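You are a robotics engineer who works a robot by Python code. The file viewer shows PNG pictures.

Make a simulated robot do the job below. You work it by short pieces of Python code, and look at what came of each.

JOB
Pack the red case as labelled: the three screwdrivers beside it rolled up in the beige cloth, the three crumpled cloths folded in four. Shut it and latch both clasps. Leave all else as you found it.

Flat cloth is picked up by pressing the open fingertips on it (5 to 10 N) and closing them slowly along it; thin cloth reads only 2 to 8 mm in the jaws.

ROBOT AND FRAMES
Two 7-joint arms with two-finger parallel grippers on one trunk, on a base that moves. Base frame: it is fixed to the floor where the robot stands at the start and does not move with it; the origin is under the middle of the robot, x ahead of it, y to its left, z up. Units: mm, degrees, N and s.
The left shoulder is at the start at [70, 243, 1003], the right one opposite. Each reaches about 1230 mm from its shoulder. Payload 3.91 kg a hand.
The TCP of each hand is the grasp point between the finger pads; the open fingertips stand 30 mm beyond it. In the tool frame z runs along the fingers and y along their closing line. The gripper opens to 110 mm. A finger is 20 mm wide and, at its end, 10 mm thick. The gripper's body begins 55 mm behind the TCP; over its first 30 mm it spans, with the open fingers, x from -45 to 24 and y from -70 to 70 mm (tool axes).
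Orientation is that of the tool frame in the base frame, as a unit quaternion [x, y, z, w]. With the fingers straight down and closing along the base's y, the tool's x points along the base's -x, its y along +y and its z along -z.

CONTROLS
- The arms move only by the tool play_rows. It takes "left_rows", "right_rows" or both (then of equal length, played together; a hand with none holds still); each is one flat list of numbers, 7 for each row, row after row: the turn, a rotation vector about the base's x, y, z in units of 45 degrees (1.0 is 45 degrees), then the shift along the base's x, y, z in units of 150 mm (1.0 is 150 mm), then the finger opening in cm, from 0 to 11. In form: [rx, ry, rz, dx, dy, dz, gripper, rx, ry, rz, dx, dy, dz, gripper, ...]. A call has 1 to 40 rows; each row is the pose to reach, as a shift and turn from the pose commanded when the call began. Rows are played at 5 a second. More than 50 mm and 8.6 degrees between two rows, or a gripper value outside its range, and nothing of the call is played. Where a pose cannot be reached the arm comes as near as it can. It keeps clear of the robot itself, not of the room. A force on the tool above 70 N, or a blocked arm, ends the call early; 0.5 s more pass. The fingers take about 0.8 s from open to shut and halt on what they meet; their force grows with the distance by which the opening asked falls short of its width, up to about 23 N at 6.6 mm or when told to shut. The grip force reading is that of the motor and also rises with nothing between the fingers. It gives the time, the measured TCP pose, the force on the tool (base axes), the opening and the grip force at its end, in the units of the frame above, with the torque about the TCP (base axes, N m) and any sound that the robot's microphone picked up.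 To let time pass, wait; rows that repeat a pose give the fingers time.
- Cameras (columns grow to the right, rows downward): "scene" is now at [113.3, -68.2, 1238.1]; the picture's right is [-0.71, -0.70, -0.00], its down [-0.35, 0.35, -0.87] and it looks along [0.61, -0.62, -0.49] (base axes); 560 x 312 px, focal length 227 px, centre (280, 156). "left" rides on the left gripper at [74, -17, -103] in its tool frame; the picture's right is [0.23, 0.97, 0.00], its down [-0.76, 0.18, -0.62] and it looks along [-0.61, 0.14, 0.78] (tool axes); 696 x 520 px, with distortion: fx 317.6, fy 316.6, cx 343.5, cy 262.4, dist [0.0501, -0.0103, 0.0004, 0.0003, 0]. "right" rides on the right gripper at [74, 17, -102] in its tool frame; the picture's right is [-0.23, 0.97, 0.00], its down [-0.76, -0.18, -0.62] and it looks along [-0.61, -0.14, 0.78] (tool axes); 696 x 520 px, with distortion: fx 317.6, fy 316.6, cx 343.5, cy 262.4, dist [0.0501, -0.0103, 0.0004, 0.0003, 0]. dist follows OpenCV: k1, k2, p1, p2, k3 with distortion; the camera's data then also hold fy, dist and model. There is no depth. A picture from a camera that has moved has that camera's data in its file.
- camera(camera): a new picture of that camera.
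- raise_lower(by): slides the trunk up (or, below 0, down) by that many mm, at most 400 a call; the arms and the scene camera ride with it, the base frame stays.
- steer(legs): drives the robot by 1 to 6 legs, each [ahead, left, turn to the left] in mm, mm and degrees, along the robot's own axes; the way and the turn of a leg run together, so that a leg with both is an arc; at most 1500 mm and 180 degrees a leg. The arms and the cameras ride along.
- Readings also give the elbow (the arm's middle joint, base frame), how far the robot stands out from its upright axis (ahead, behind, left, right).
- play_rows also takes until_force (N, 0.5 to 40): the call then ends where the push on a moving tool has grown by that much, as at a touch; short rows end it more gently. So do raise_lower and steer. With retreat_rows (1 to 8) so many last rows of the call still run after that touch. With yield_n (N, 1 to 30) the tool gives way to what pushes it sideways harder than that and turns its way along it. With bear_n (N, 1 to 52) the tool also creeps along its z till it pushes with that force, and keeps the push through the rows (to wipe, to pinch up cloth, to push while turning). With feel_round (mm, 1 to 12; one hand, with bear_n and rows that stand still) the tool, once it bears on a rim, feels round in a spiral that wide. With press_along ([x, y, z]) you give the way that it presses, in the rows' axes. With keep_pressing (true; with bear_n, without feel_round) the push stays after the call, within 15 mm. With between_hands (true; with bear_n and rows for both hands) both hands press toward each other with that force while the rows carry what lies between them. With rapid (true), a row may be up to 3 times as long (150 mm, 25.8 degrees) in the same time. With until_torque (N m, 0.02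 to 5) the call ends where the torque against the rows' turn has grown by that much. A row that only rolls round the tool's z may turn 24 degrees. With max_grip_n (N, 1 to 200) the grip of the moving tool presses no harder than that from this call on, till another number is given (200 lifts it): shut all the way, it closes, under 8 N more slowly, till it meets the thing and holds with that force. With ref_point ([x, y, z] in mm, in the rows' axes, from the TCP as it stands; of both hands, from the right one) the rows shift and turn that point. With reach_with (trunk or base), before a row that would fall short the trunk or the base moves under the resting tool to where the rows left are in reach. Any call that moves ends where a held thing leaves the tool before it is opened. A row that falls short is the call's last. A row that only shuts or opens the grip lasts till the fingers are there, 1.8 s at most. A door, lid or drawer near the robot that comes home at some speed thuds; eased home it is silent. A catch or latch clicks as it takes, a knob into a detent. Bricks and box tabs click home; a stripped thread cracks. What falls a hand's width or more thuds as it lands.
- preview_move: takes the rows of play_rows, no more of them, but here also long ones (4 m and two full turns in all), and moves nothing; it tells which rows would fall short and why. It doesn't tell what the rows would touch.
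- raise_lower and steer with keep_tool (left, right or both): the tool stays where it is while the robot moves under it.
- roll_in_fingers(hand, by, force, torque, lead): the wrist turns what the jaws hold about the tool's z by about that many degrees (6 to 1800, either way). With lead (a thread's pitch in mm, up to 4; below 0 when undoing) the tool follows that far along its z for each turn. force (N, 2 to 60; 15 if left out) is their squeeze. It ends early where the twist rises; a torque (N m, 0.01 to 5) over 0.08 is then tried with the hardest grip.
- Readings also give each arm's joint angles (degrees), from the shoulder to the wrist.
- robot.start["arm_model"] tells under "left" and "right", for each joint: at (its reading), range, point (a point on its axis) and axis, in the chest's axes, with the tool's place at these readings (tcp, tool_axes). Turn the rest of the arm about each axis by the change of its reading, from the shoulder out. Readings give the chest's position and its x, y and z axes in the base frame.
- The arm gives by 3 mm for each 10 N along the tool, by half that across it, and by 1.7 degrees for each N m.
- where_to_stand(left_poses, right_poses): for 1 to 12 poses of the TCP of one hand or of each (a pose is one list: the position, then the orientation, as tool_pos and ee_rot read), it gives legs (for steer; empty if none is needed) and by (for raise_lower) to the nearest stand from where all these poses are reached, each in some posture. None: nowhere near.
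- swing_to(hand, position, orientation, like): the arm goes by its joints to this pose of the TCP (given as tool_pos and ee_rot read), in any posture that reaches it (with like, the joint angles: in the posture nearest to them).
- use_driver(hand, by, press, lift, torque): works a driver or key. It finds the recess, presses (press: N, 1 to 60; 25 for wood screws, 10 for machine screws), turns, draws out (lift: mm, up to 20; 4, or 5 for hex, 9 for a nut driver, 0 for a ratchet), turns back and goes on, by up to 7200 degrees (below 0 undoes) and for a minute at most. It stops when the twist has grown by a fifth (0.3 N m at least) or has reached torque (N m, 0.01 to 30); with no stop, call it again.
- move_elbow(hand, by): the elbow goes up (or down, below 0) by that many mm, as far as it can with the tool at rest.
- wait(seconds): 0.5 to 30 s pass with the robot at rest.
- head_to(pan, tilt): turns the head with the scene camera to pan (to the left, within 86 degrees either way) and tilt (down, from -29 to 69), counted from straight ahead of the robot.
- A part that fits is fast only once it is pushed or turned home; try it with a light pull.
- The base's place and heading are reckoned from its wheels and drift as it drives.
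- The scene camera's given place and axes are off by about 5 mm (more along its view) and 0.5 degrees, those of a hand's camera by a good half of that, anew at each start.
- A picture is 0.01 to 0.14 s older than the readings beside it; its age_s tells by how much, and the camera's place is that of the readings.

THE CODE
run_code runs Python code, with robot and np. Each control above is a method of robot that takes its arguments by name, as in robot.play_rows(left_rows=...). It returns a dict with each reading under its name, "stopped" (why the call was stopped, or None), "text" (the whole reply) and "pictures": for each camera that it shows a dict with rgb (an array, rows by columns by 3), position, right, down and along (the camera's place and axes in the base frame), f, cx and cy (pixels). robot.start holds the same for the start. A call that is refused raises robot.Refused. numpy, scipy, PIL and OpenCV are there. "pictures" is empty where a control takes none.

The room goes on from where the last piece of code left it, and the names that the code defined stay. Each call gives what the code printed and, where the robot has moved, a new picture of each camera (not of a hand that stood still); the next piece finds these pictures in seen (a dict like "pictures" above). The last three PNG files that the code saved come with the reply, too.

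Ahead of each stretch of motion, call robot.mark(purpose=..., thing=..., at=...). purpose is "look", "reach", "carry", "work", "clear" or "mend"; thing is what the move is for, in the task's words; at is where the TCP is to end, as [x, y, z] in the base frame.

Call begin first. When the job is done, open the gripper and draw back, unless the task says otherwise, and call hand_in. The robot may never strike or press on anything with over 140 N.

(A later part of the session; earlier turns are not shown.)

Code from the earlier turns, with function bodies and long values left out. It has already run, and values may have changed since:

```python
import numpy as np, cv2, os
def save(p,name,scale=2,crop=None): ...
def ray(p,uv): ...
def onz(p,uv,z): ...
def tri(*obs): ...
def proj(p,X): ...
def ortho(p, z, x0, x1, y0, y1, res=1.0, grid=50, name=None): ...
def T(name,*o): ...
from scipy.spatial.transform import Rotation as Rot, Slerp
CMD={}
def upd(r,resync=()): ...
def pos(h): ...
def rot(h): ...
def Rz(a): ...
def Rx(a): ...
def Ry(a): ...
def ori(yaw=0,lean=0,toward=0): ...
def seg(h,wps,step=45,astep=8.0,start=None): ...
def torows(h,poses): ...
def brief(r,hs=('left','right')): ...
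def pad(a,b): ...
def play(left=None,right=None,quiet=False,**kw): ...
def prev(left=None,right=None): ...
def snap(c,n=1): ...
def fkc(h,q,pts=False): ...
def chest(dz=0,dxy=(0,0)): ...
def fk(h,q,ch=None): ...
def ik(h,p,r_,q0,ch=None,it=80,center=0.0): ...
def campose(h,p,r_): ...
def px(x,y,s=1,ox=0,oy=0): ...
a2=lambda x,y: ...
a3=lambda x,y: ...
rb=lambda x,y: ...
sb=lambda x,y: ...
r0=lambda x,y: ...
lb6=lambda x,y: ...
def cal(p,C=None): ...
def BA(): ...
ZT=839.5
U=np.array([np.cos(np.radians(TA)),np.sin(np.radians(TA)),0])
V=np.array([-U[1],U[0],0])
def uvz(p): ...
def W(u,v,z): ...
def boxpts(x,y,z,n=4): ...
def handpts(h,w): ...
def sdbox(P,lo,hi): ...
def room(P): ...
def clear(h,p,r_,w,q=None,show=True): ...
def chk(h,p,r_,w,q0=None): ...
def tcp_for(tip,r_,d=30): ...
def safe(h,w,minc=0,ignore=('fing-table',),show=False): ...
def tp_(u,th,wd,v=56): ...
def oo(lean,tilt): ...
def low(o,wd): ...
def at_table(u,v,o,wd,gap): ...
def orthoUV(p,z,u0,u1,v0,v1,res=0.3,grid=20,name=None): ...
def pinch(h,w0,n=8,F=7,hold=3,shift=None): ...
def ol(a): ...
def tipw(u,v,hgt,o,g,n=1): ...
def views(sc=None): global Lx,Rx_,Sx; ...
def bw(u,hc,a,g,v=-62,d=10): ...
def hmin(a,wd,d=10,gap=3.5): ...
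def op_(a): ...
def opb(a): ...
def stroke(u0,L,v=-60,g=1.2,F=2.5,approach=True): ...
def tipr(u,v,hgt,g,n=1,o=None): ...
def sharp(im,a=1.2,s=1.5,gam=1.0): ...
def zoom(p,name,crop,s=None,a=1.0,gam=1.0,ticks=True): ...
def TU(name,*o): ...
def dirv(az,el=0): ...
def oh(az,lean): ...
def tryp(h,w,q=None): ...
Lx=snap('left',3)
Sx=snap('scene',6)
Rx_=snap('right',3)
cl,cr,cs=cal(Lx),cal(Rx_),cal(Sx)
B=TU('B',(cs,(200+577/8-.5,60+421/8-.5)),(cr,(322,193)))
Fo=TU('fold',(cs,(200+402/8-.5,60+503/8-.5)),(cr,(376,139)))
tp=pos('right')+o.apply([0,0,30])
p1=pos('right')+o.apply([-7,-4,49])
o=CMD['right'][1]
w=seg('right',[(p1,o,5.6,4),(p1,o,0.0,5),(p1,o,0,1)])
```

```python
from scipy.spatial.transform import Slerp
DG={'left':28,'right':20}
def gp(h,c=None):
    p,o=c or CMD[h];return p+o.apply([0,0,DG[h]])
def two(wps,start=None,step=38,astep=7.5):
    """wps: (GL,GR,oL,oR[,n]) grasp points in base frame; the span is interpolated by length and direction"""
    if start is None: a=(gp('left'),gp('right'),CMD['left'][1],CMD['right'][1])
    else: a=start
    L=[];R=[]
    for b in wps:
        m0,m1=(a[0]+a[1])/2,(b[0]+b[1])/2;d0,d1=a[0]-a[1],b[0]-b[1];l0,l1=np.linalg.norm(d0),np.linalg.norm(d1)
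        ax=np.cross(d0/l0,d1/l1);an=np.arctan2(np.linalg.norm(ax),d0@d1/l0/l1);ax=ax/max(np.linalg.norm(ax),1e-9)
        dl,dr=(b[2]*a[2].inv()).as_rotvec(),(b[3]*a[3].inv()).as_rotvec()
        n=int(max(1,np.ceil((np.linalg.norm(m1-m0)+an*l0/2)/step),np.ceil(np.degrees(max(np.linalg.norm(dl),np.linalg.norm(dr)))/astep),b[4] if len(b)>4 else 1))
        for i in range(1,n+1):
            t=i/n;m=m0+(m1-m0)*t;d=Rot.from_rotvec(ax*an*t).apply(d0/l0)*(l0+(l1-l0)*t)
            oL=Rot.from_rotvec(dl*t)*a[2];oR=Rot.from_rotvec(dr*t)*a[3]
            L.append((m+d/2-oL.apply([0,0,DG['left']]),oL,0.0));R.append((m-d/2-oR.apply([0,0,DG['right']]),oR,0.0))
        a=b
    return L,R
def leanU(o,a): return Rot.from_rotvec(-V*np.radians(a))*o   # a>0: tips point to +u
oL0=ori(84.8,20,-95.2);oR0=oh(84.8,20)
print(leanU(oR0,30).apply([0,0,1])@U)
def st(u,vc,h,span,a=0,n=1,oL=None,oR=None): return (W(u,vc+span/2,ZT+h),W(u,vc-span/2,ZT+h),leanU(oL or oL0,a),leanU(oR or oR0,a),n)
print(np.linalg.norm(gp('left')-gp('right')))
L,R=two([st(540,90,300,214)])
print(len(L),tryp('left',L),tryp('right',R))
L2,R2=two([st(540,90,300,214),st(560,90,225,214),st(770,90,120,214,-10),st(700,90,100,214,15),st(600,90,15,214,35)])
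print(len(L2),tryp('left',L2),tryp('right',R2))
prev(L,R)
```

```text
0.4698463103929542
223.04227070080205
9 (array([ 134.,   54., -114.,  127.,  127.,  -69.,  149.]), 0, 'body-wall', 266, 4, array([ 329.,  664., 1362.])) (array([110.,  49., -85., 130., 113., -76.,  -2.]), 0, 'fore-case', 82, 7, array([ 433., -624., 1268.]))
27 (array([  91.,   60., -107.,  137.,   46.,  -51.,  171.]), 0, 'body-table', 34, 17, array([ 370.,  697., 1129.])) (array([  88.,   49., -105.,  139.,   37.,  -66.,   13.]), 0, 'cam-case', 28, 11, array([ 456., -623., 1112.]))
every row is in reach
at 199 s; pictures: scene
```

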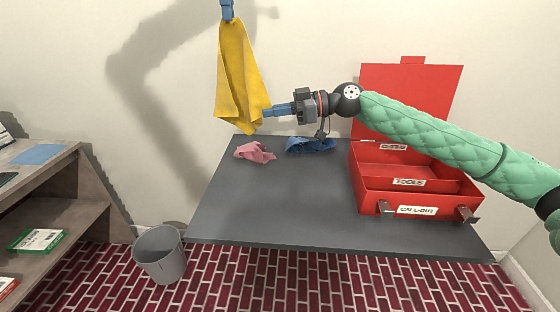

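```python
oL0=ori(72,20,-95.2)
L,R=two([st(540,90,290,216,0,11)])
safe('left',L,20);safe('right',R,20)
robot.mark(purpose='work',thing='yellow cloth',at=list(R[-1][0]))
r=play(L,R)
views((170,50,350,250))
```

```text
left rows 11 worst ('body-wall', np.float64(262.2344297641887), 0) ikerr 0.0 qend [ 131.   55. -112.  127.  125.  -69.  137.]
right rows 11 worst ('fore-case', np.float64(74.24395683978123), 0) ikerr 0.0 qend [109.  49. -86. 130. 112. -76.  -2.]
t 202.6 stopped: None
  left [556.5, 157.6, 1153.6] F [-0.4, 0.2, -0.7] w 2.3 gf 23.1 q [131.1, 55.1, -113.0, 127.0, 125.6, -68.6, 136.2] elb [334.0, 667.0, 1347.0]
  right [534.8, -73.9, 1148.7] F [0.1, 0.2, 0.3] w 2.0 gf 23.1 q [108.2, 48.9, -85.5, 129.8, 112.3, -76.1, -2.2] elb [433.0, -626.0, 1259.0]
  > left joints allow a turn about the tool's z of: [320.0, -50.0]
  > right joints allow a turn about the tool's z of: [210.0, -170.0]
at 203 s; pictures: scene, right, left, a.png, b.png, c.png
```

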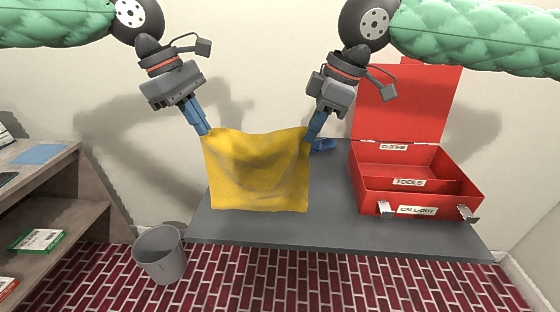

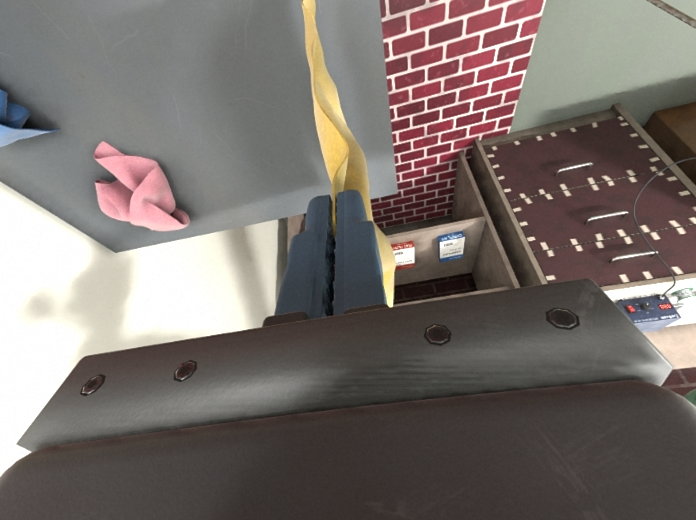

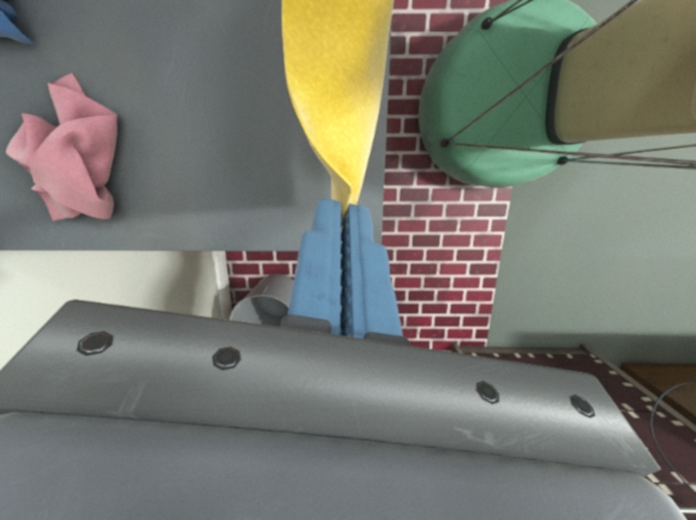

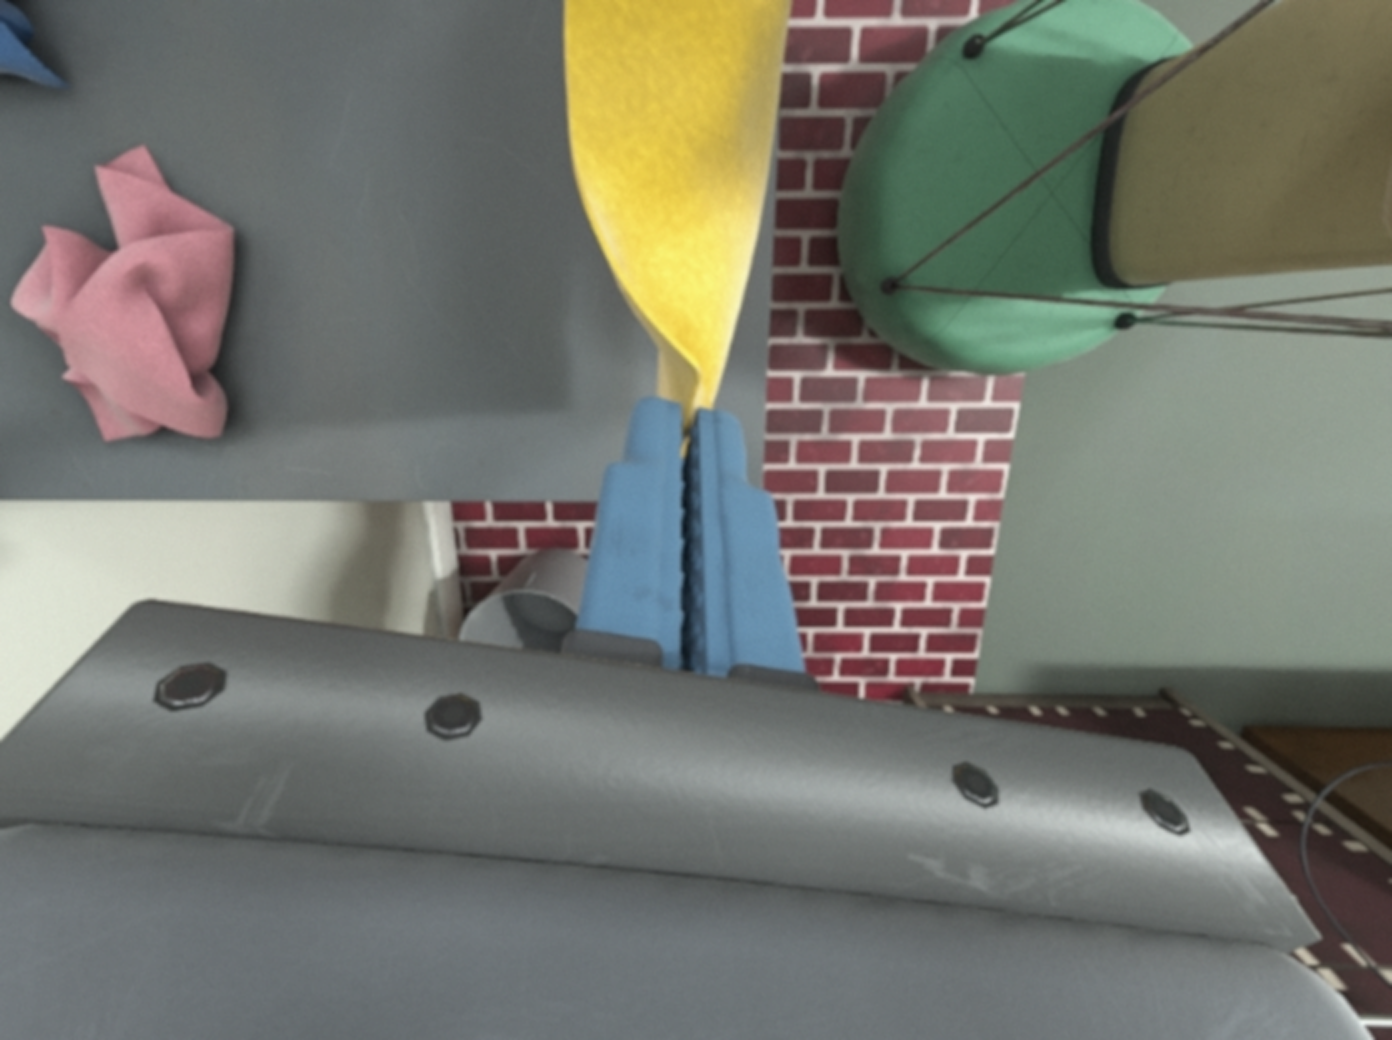

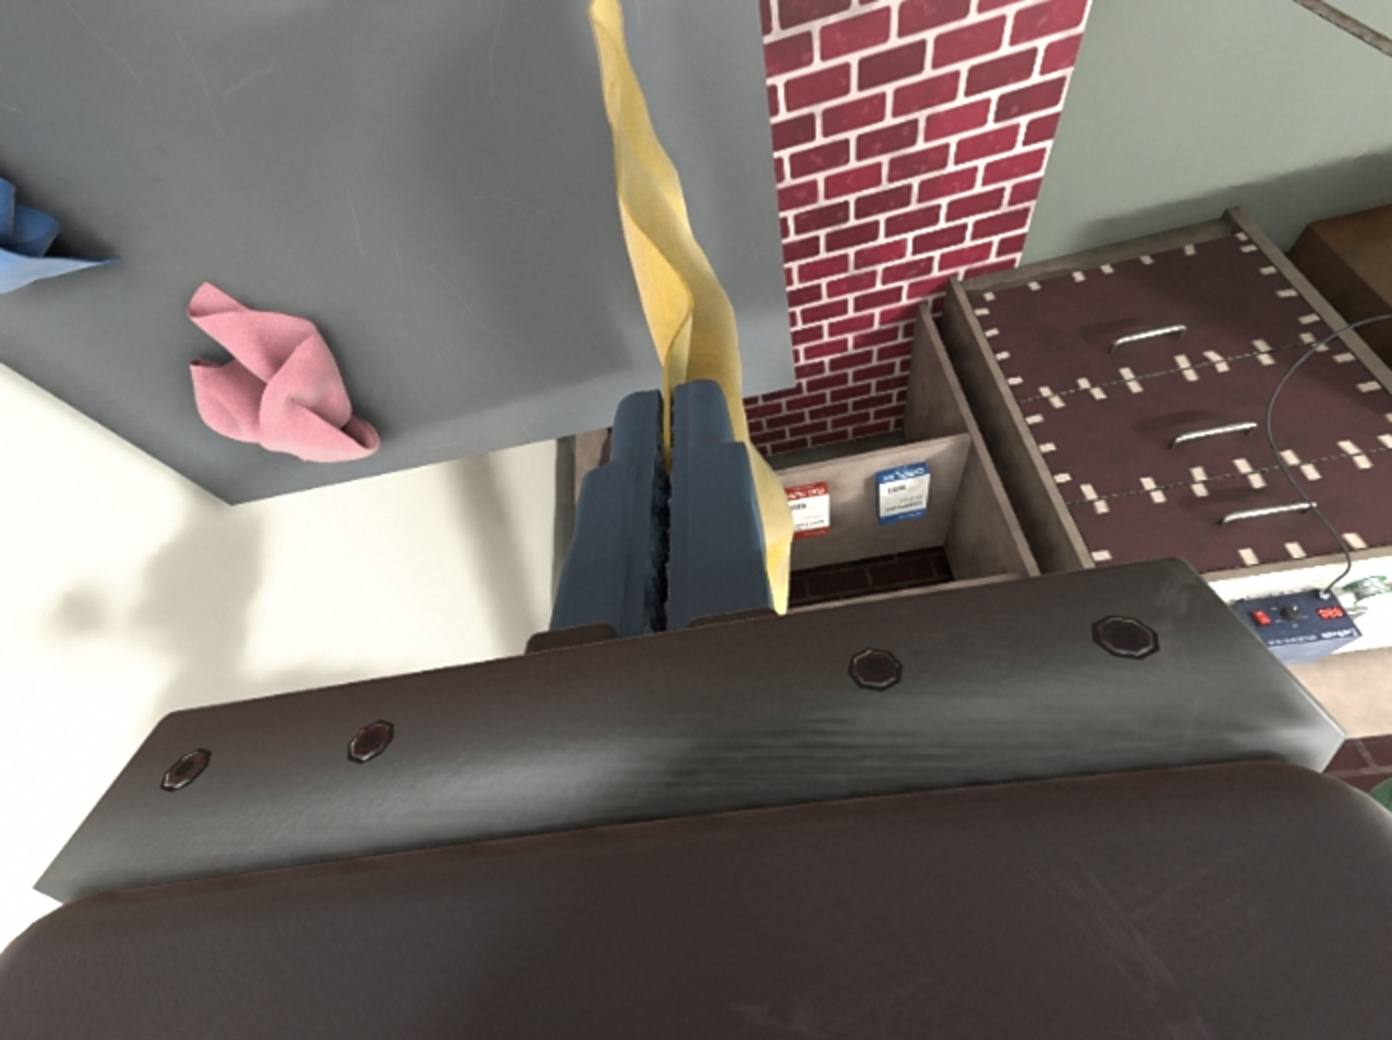

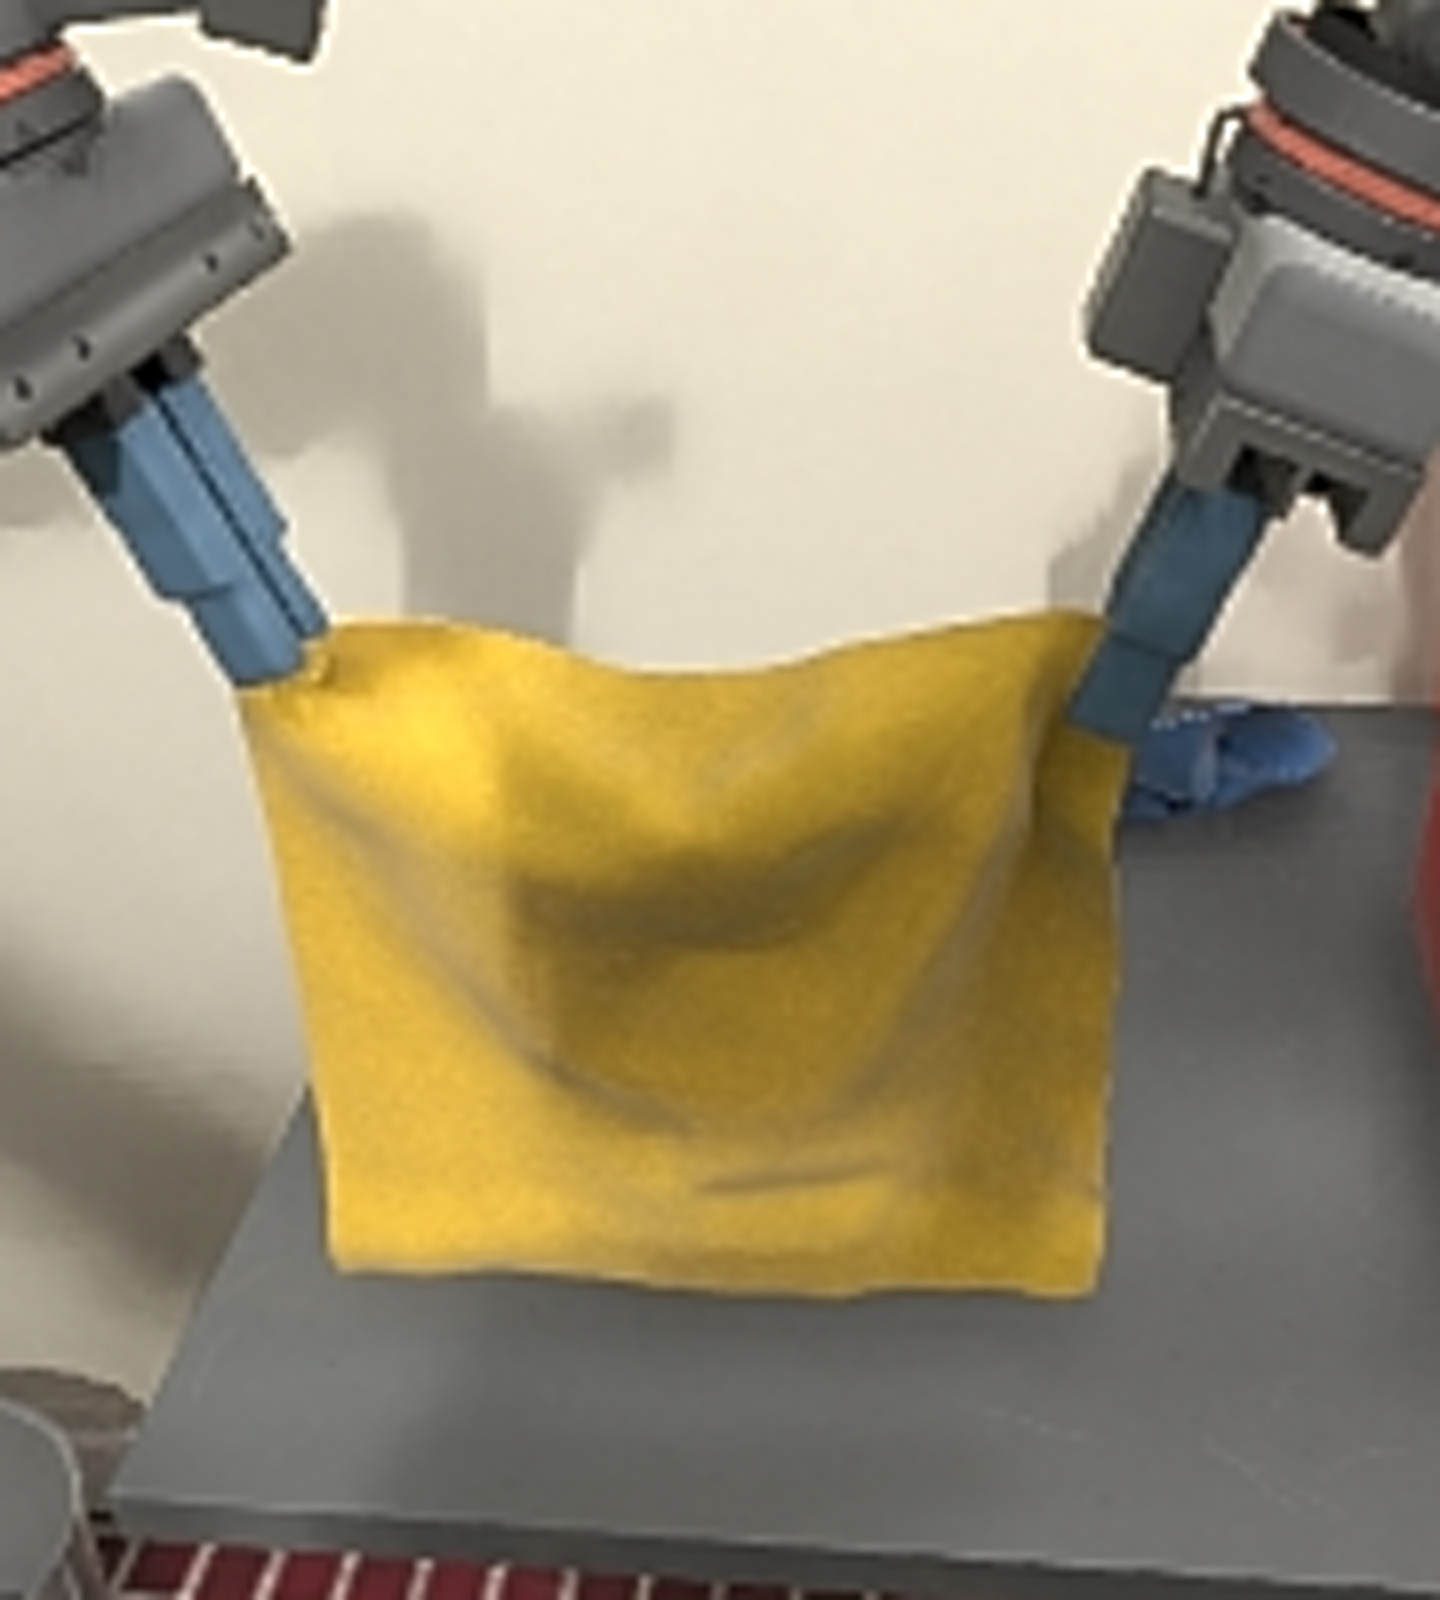

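```python
cl,cr,cs=cal(Lx),cal(Rx_),cal(Sx)
def onu(c,uv,u):
    o_,d_=ray(c,uv);t=(u-o_@U)/(d_@U);return o_+t*d_
def H(X): return (uvz(X)-[0,0,ZT]).round(1)
for n_,uv in dict(D=(335,1265),C=(1095,1295),mid=(720,1290),top=(700,675),Bt=(1100,620),At=(330,625)).items():
    print(n_,H(onu(cs,(170+uv[0]/8-.5,50+uv[1]/8-.5),540)))
TU('C',(cs,(170+1095/8-.5,50+1295/8-.5)),(cr,(302,0)))
print(H(gp('left')),H(gp('right')))
```

```text
D [540.  225.7  54.4]
C [540.  -28.   63.1]
mid [540.   95.1  54. ]
top [540.   87.9 288.2]
Bt [540.  -12.8 308.5]
At [540.  183.2 298.5]
C uvh [550.9 -24.5  54.8] [5.1, 5.1]
[540. 198. 290.] [540. -18. 290.]
at 203 s; pictures: none, as the robot has not moved
```

```python
L,R=two([st(552,94,245,223,0,2),st(600,94,215,224,0,2),st(690,94,160,224,-5,4),st(760,94,105,224,-5,4)])
safe('left',L,20);safe('right',R,20)
robot.mark(purpose='work',thing='yellow cloth',at=list(R[-1][0]))
r=play(L,R)
views((190,110,340,250))
```

```text
left rows 12 worst ('body-table', np.float64(166.33572186151935), 11) ikerr 0.0 qend [ 111.   41. -118.   99.  123.  -64.  119.]
right rows 12 worst ('cam-case', np.float64(79.78041555534688), 11) ikerr 0.0 qend [ 93.  43. -94. 104. 105. -72. -25.]
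t 206.5 stopped: None
  left [778.8, 146.0, 968.4] F [-0.3, -0.2, -0.7] w 2.3 gf 22.7 q [110.4, 41.1, -117.4, 99.4, 122.5, -63.5, 118.4] elb [478.0, 574.0, 1270.0]
  right [756.4, -94.1, 963.1] F [0.1, -0.1, 0.1] w 2.0 gf 23.4 q [93.0, 42.4, -93.5, 103.8, 104.8, -71.9, -24.4] elb [494.0, -580.0, 1156.0]
  > left joints allow a turn about the tool's z of: [300.0, -70.0]
  > right joints allow a turn about the tool's z of: [220.0, -150.0]
at 207 s; pictures: scene, right, left, a.png, b.png, c.png
```

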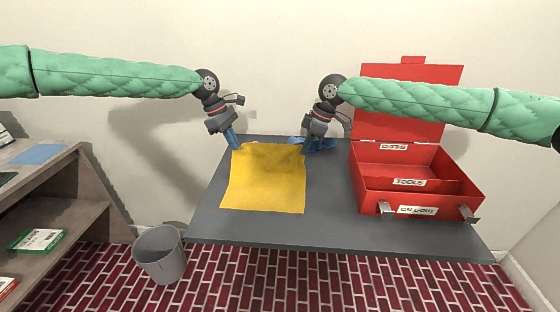

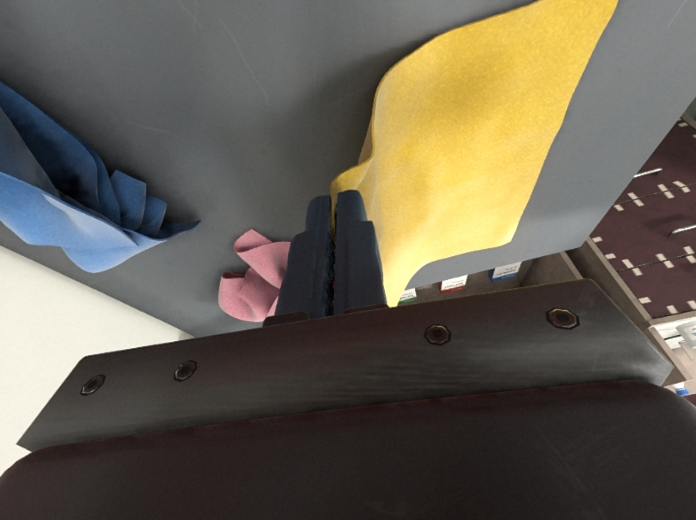

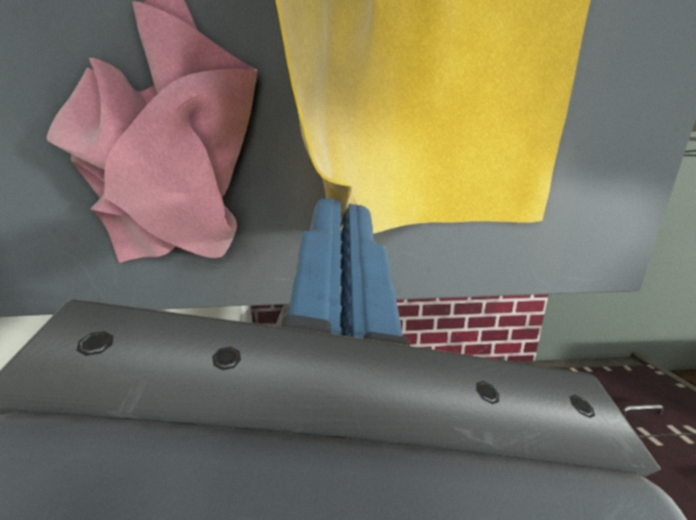

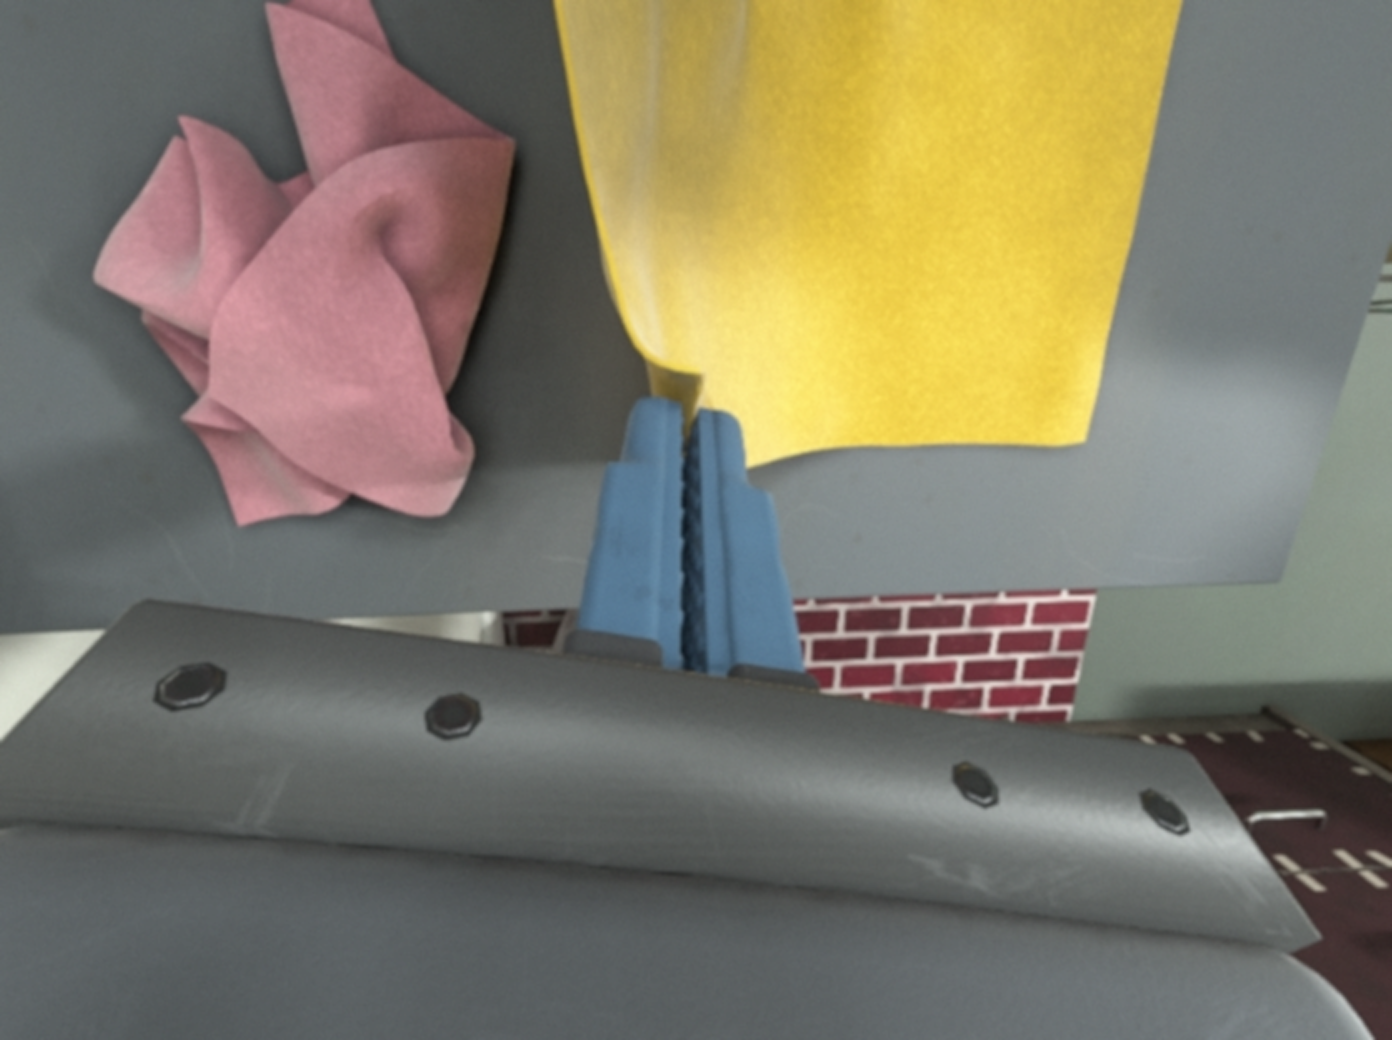

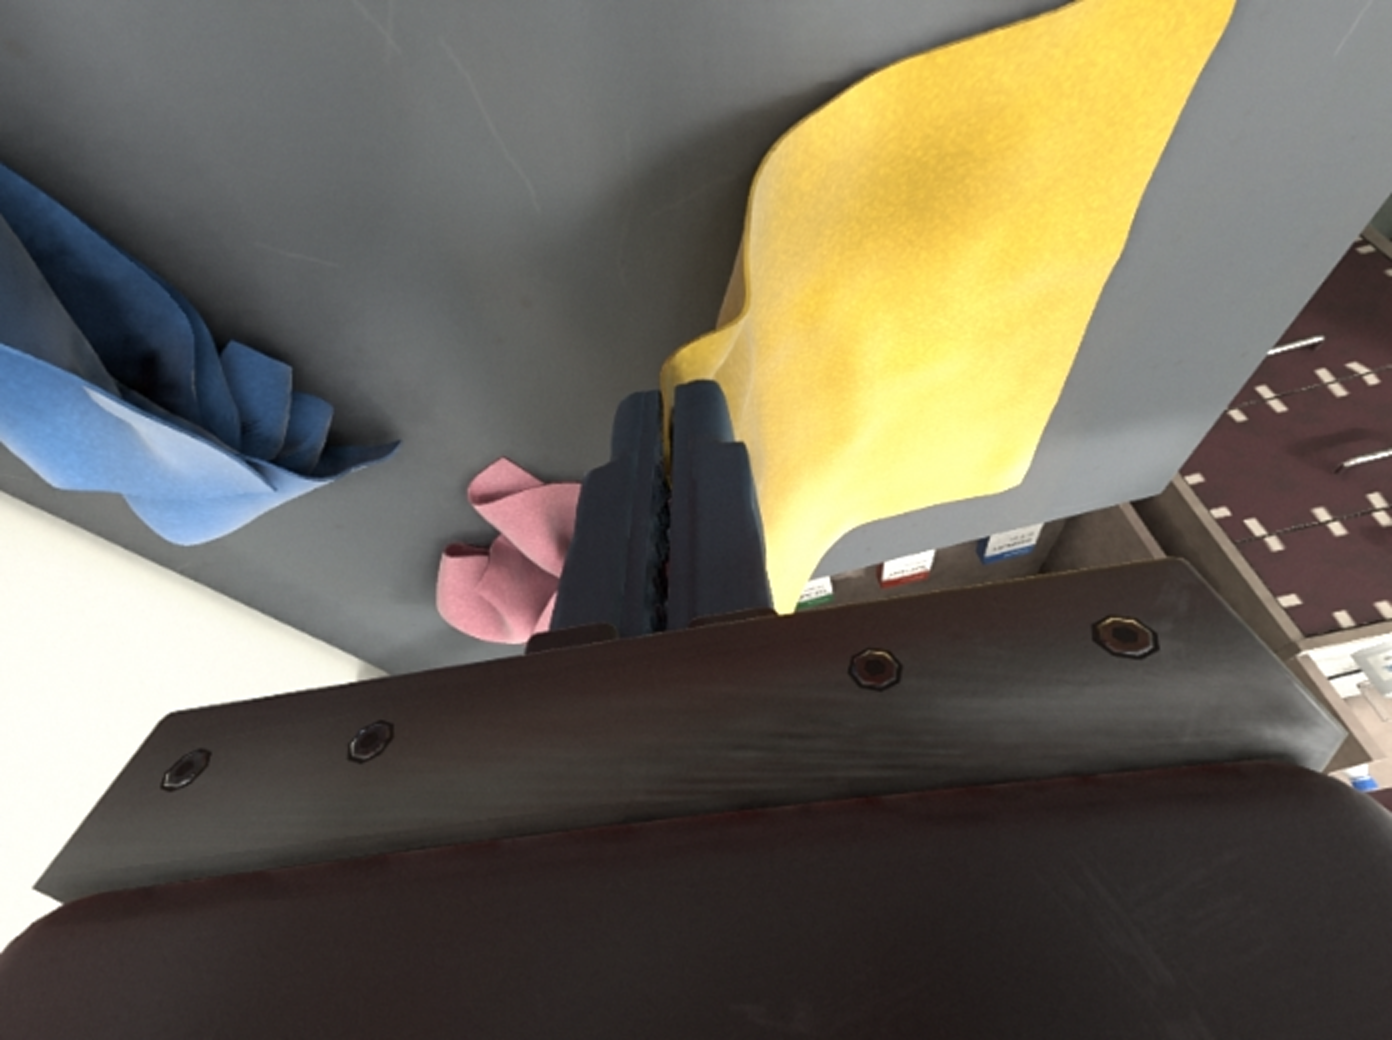

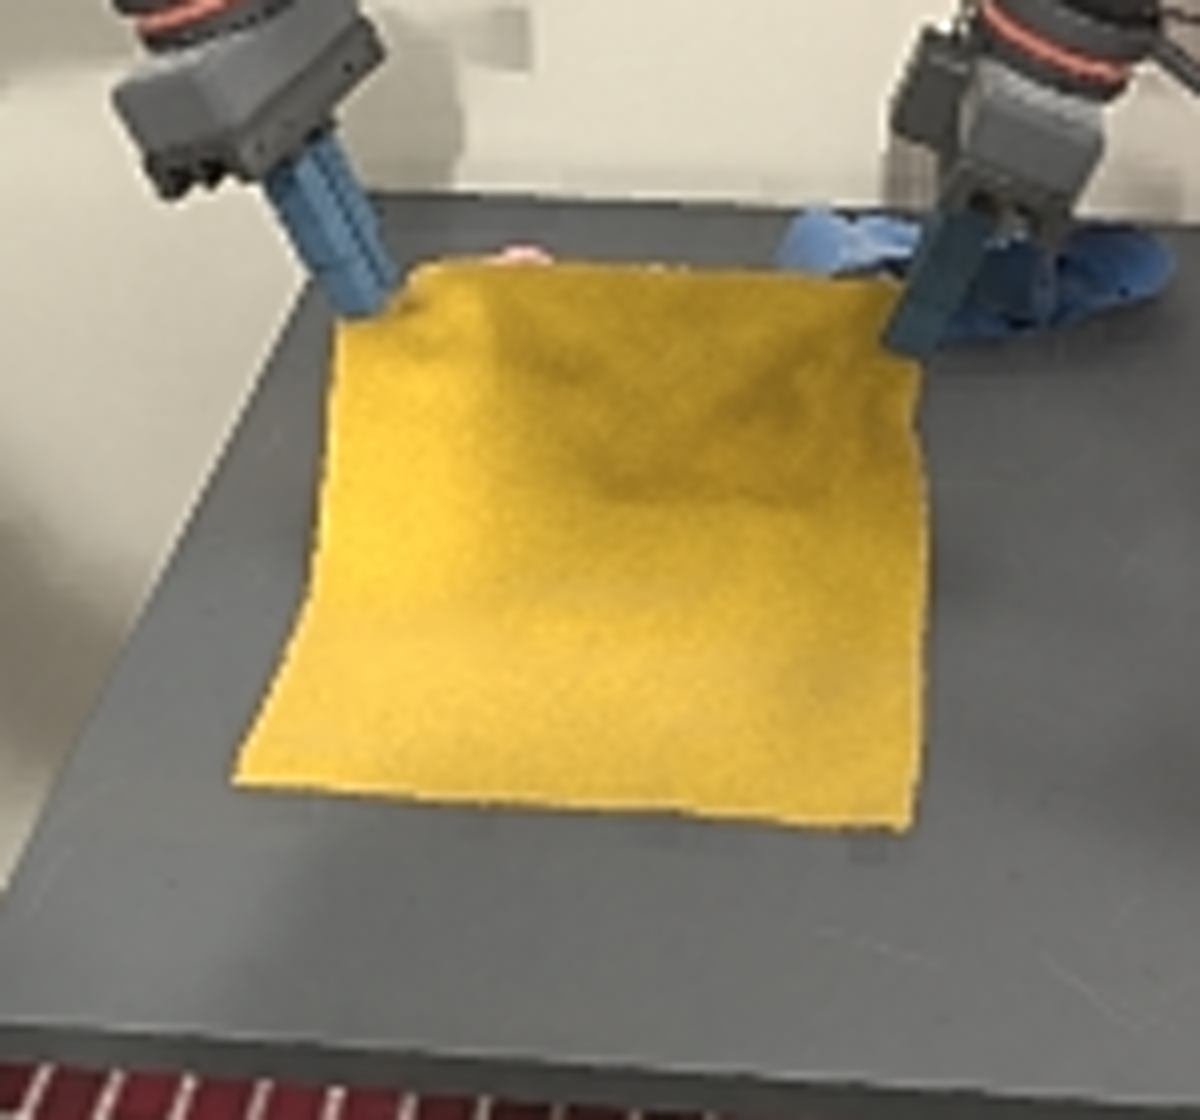

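```python
cl,cr,cs=cal(Lx),cal(Rx_),cal(Sx)
print('D',H(onz(cs,(190+233/8-.5,110+783/8-.5),ZT+2)),H(onz(cl,(542.5,220.5),ZT+2)),H(onz(cr,(511,242),ZT+2)))
print('C',H(onz(cs,(190+912/8-.5,110+830/8-.5),ZT+2)),H(onz(cr,(617,0),ZT+2)),H(onz(cr,(538,0),ZT+2)),H(onz(cr,(445,32),ZT+2)))
PINK_L=Lx;BLUE_R=Rx_
zoom(Lx,'a.png',(30,0,270,280),a=1.2); zoom(Rx_,'b.png',(0,60,300,340),a=1.0,gam=0.7)
```

```text
D [588.  227.8   2. ] [588.7 229.2   2. ] [591.6 227.7   2. ]
C [585.9 -24.6   2. ] [586.  -11.6   2. ] [632.1 -26.2   2. ] [681.9 -27.1   2. ]
at 207 s; pictures: a.png, b.png
```

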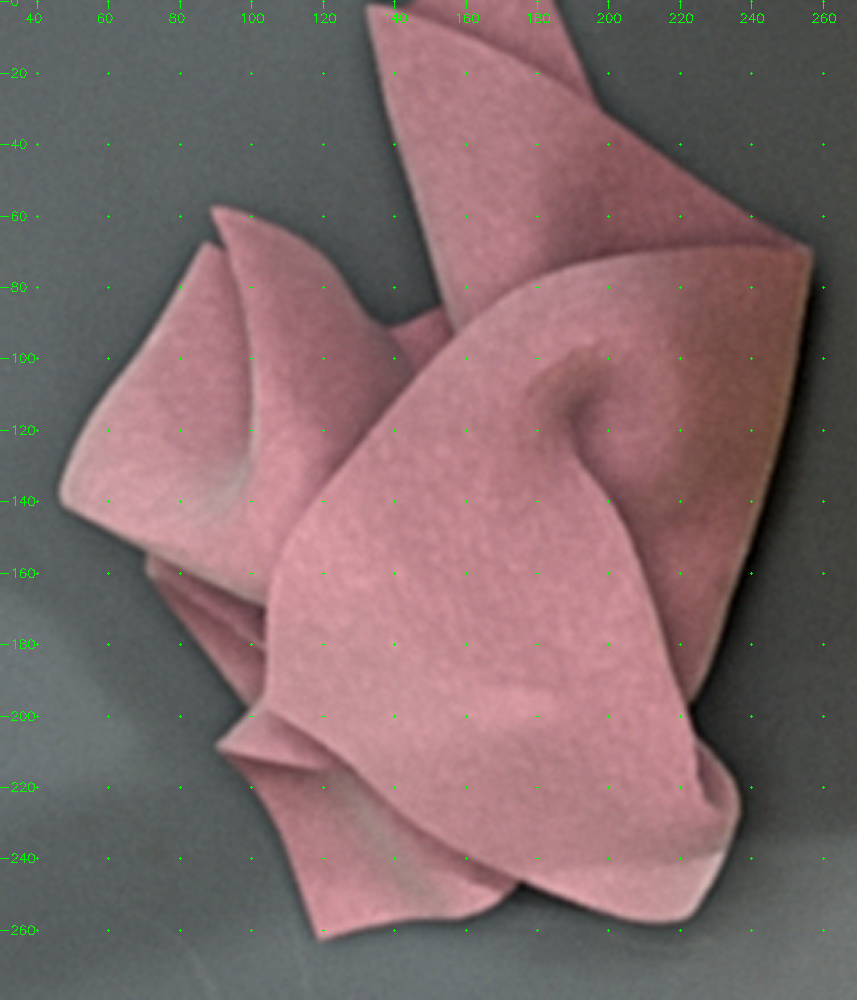

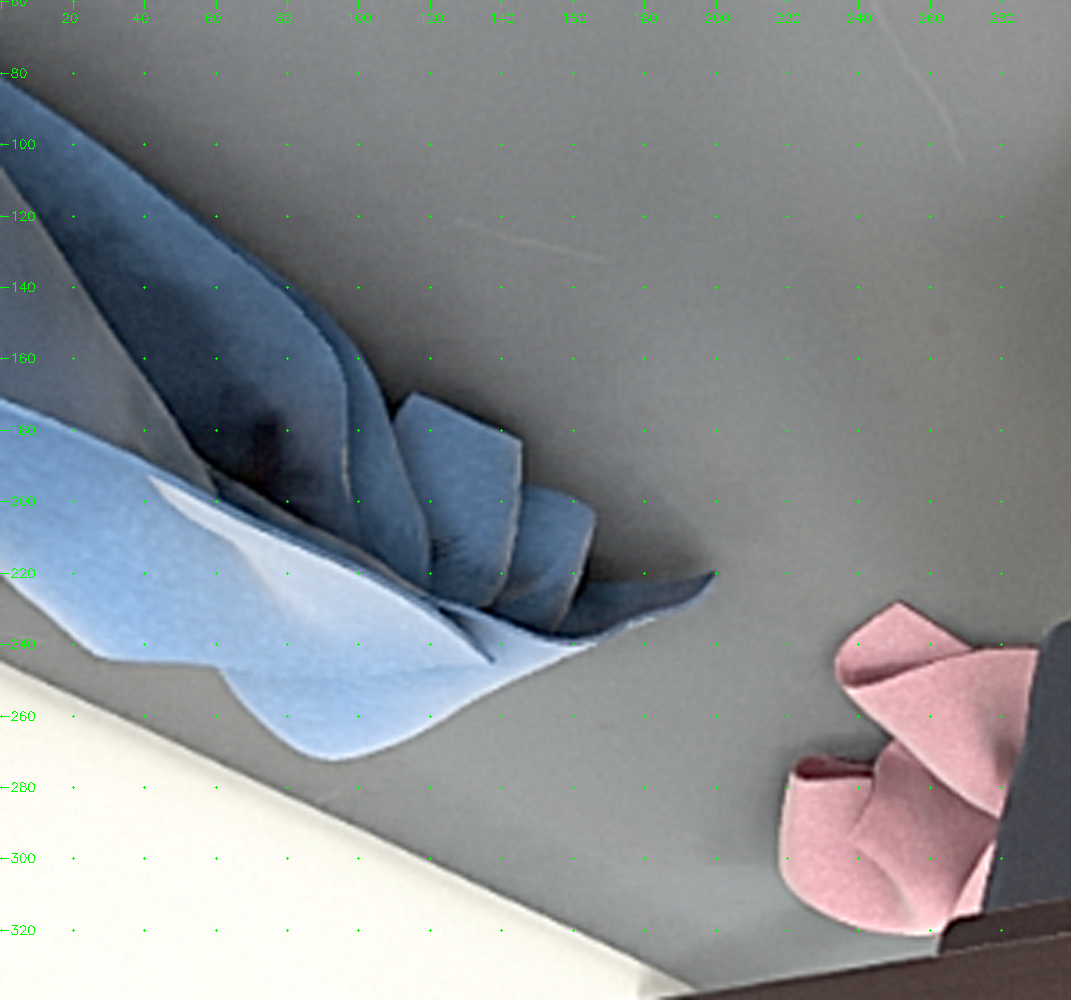

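```python
def endfold(uL,vL,uR,vR,a=30,gapL=7,gapR=5):
    oL,oR=leanU(oL0,a),leanU(oR0,a)
    pL=at_table(uL,vL,oL,2,gapL);pR=at_table(uR,vR,oR,2,gapR)
    return (pL+oL.apply([0,0,DG['left']]),pR+oR.apply([0,0,DG['right']]),oL,oR,2)
e=endfold(611,206,612,-14)
print(H(e[0]),H(e[1]))
L,R=two([st(715,94,102,224,5,2),st(662,94,82,224,18,3),st(626,94,50,224,27,2),e])
safe('left',L,10);safe('right',R,10)
robot.mark(purpose='work',thing='yellow cloth',at=list(R[-1][0]))
r=play(L,R)
views((190,110,340,250))
```

```text
[610.1 206.7  16.5] [607.3 -17.4  21.6]
left rows 9 worst ('body-table', np.float64(44.49353328846462), 8) ikerr 0.0 qend [ 111.   55. -129.  135.   53.  -41.  163.]
right rows 9 worst ('cam-case', np.float64(28.656856549781907), 7) ikerr 0.0 qend [  88.   49. -103.  137.   45.  -65.    9.]
t 209.7 stopped: None
  left [614.1, 160.7, 876.3] F [0.0, 0.2, -0.5] w 2.3 gf 23.1 q [100.6, 58.6, -116.8, 134.2, 54.5, -46.0, 156.3] elb [378.0, 687.0, 1176.0]
  right [592.7, -78.7, 877.0] F [0.1, 0.0, 0.4] w 2.0 gf 23.1 q [87.9, 49.2, -102.7, 136.6, 45.9, -64.1, 8.5] elb [451.0, -628.0, 1114.0]
  > left joints allow a turn about the tool's z of: [350.0, -20.0]
  > right joints allow a turn about the tool's z of: [240.0, -220.0]
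at 210 s; pictures: scene, right, left, a.png, b.png, c.png
```

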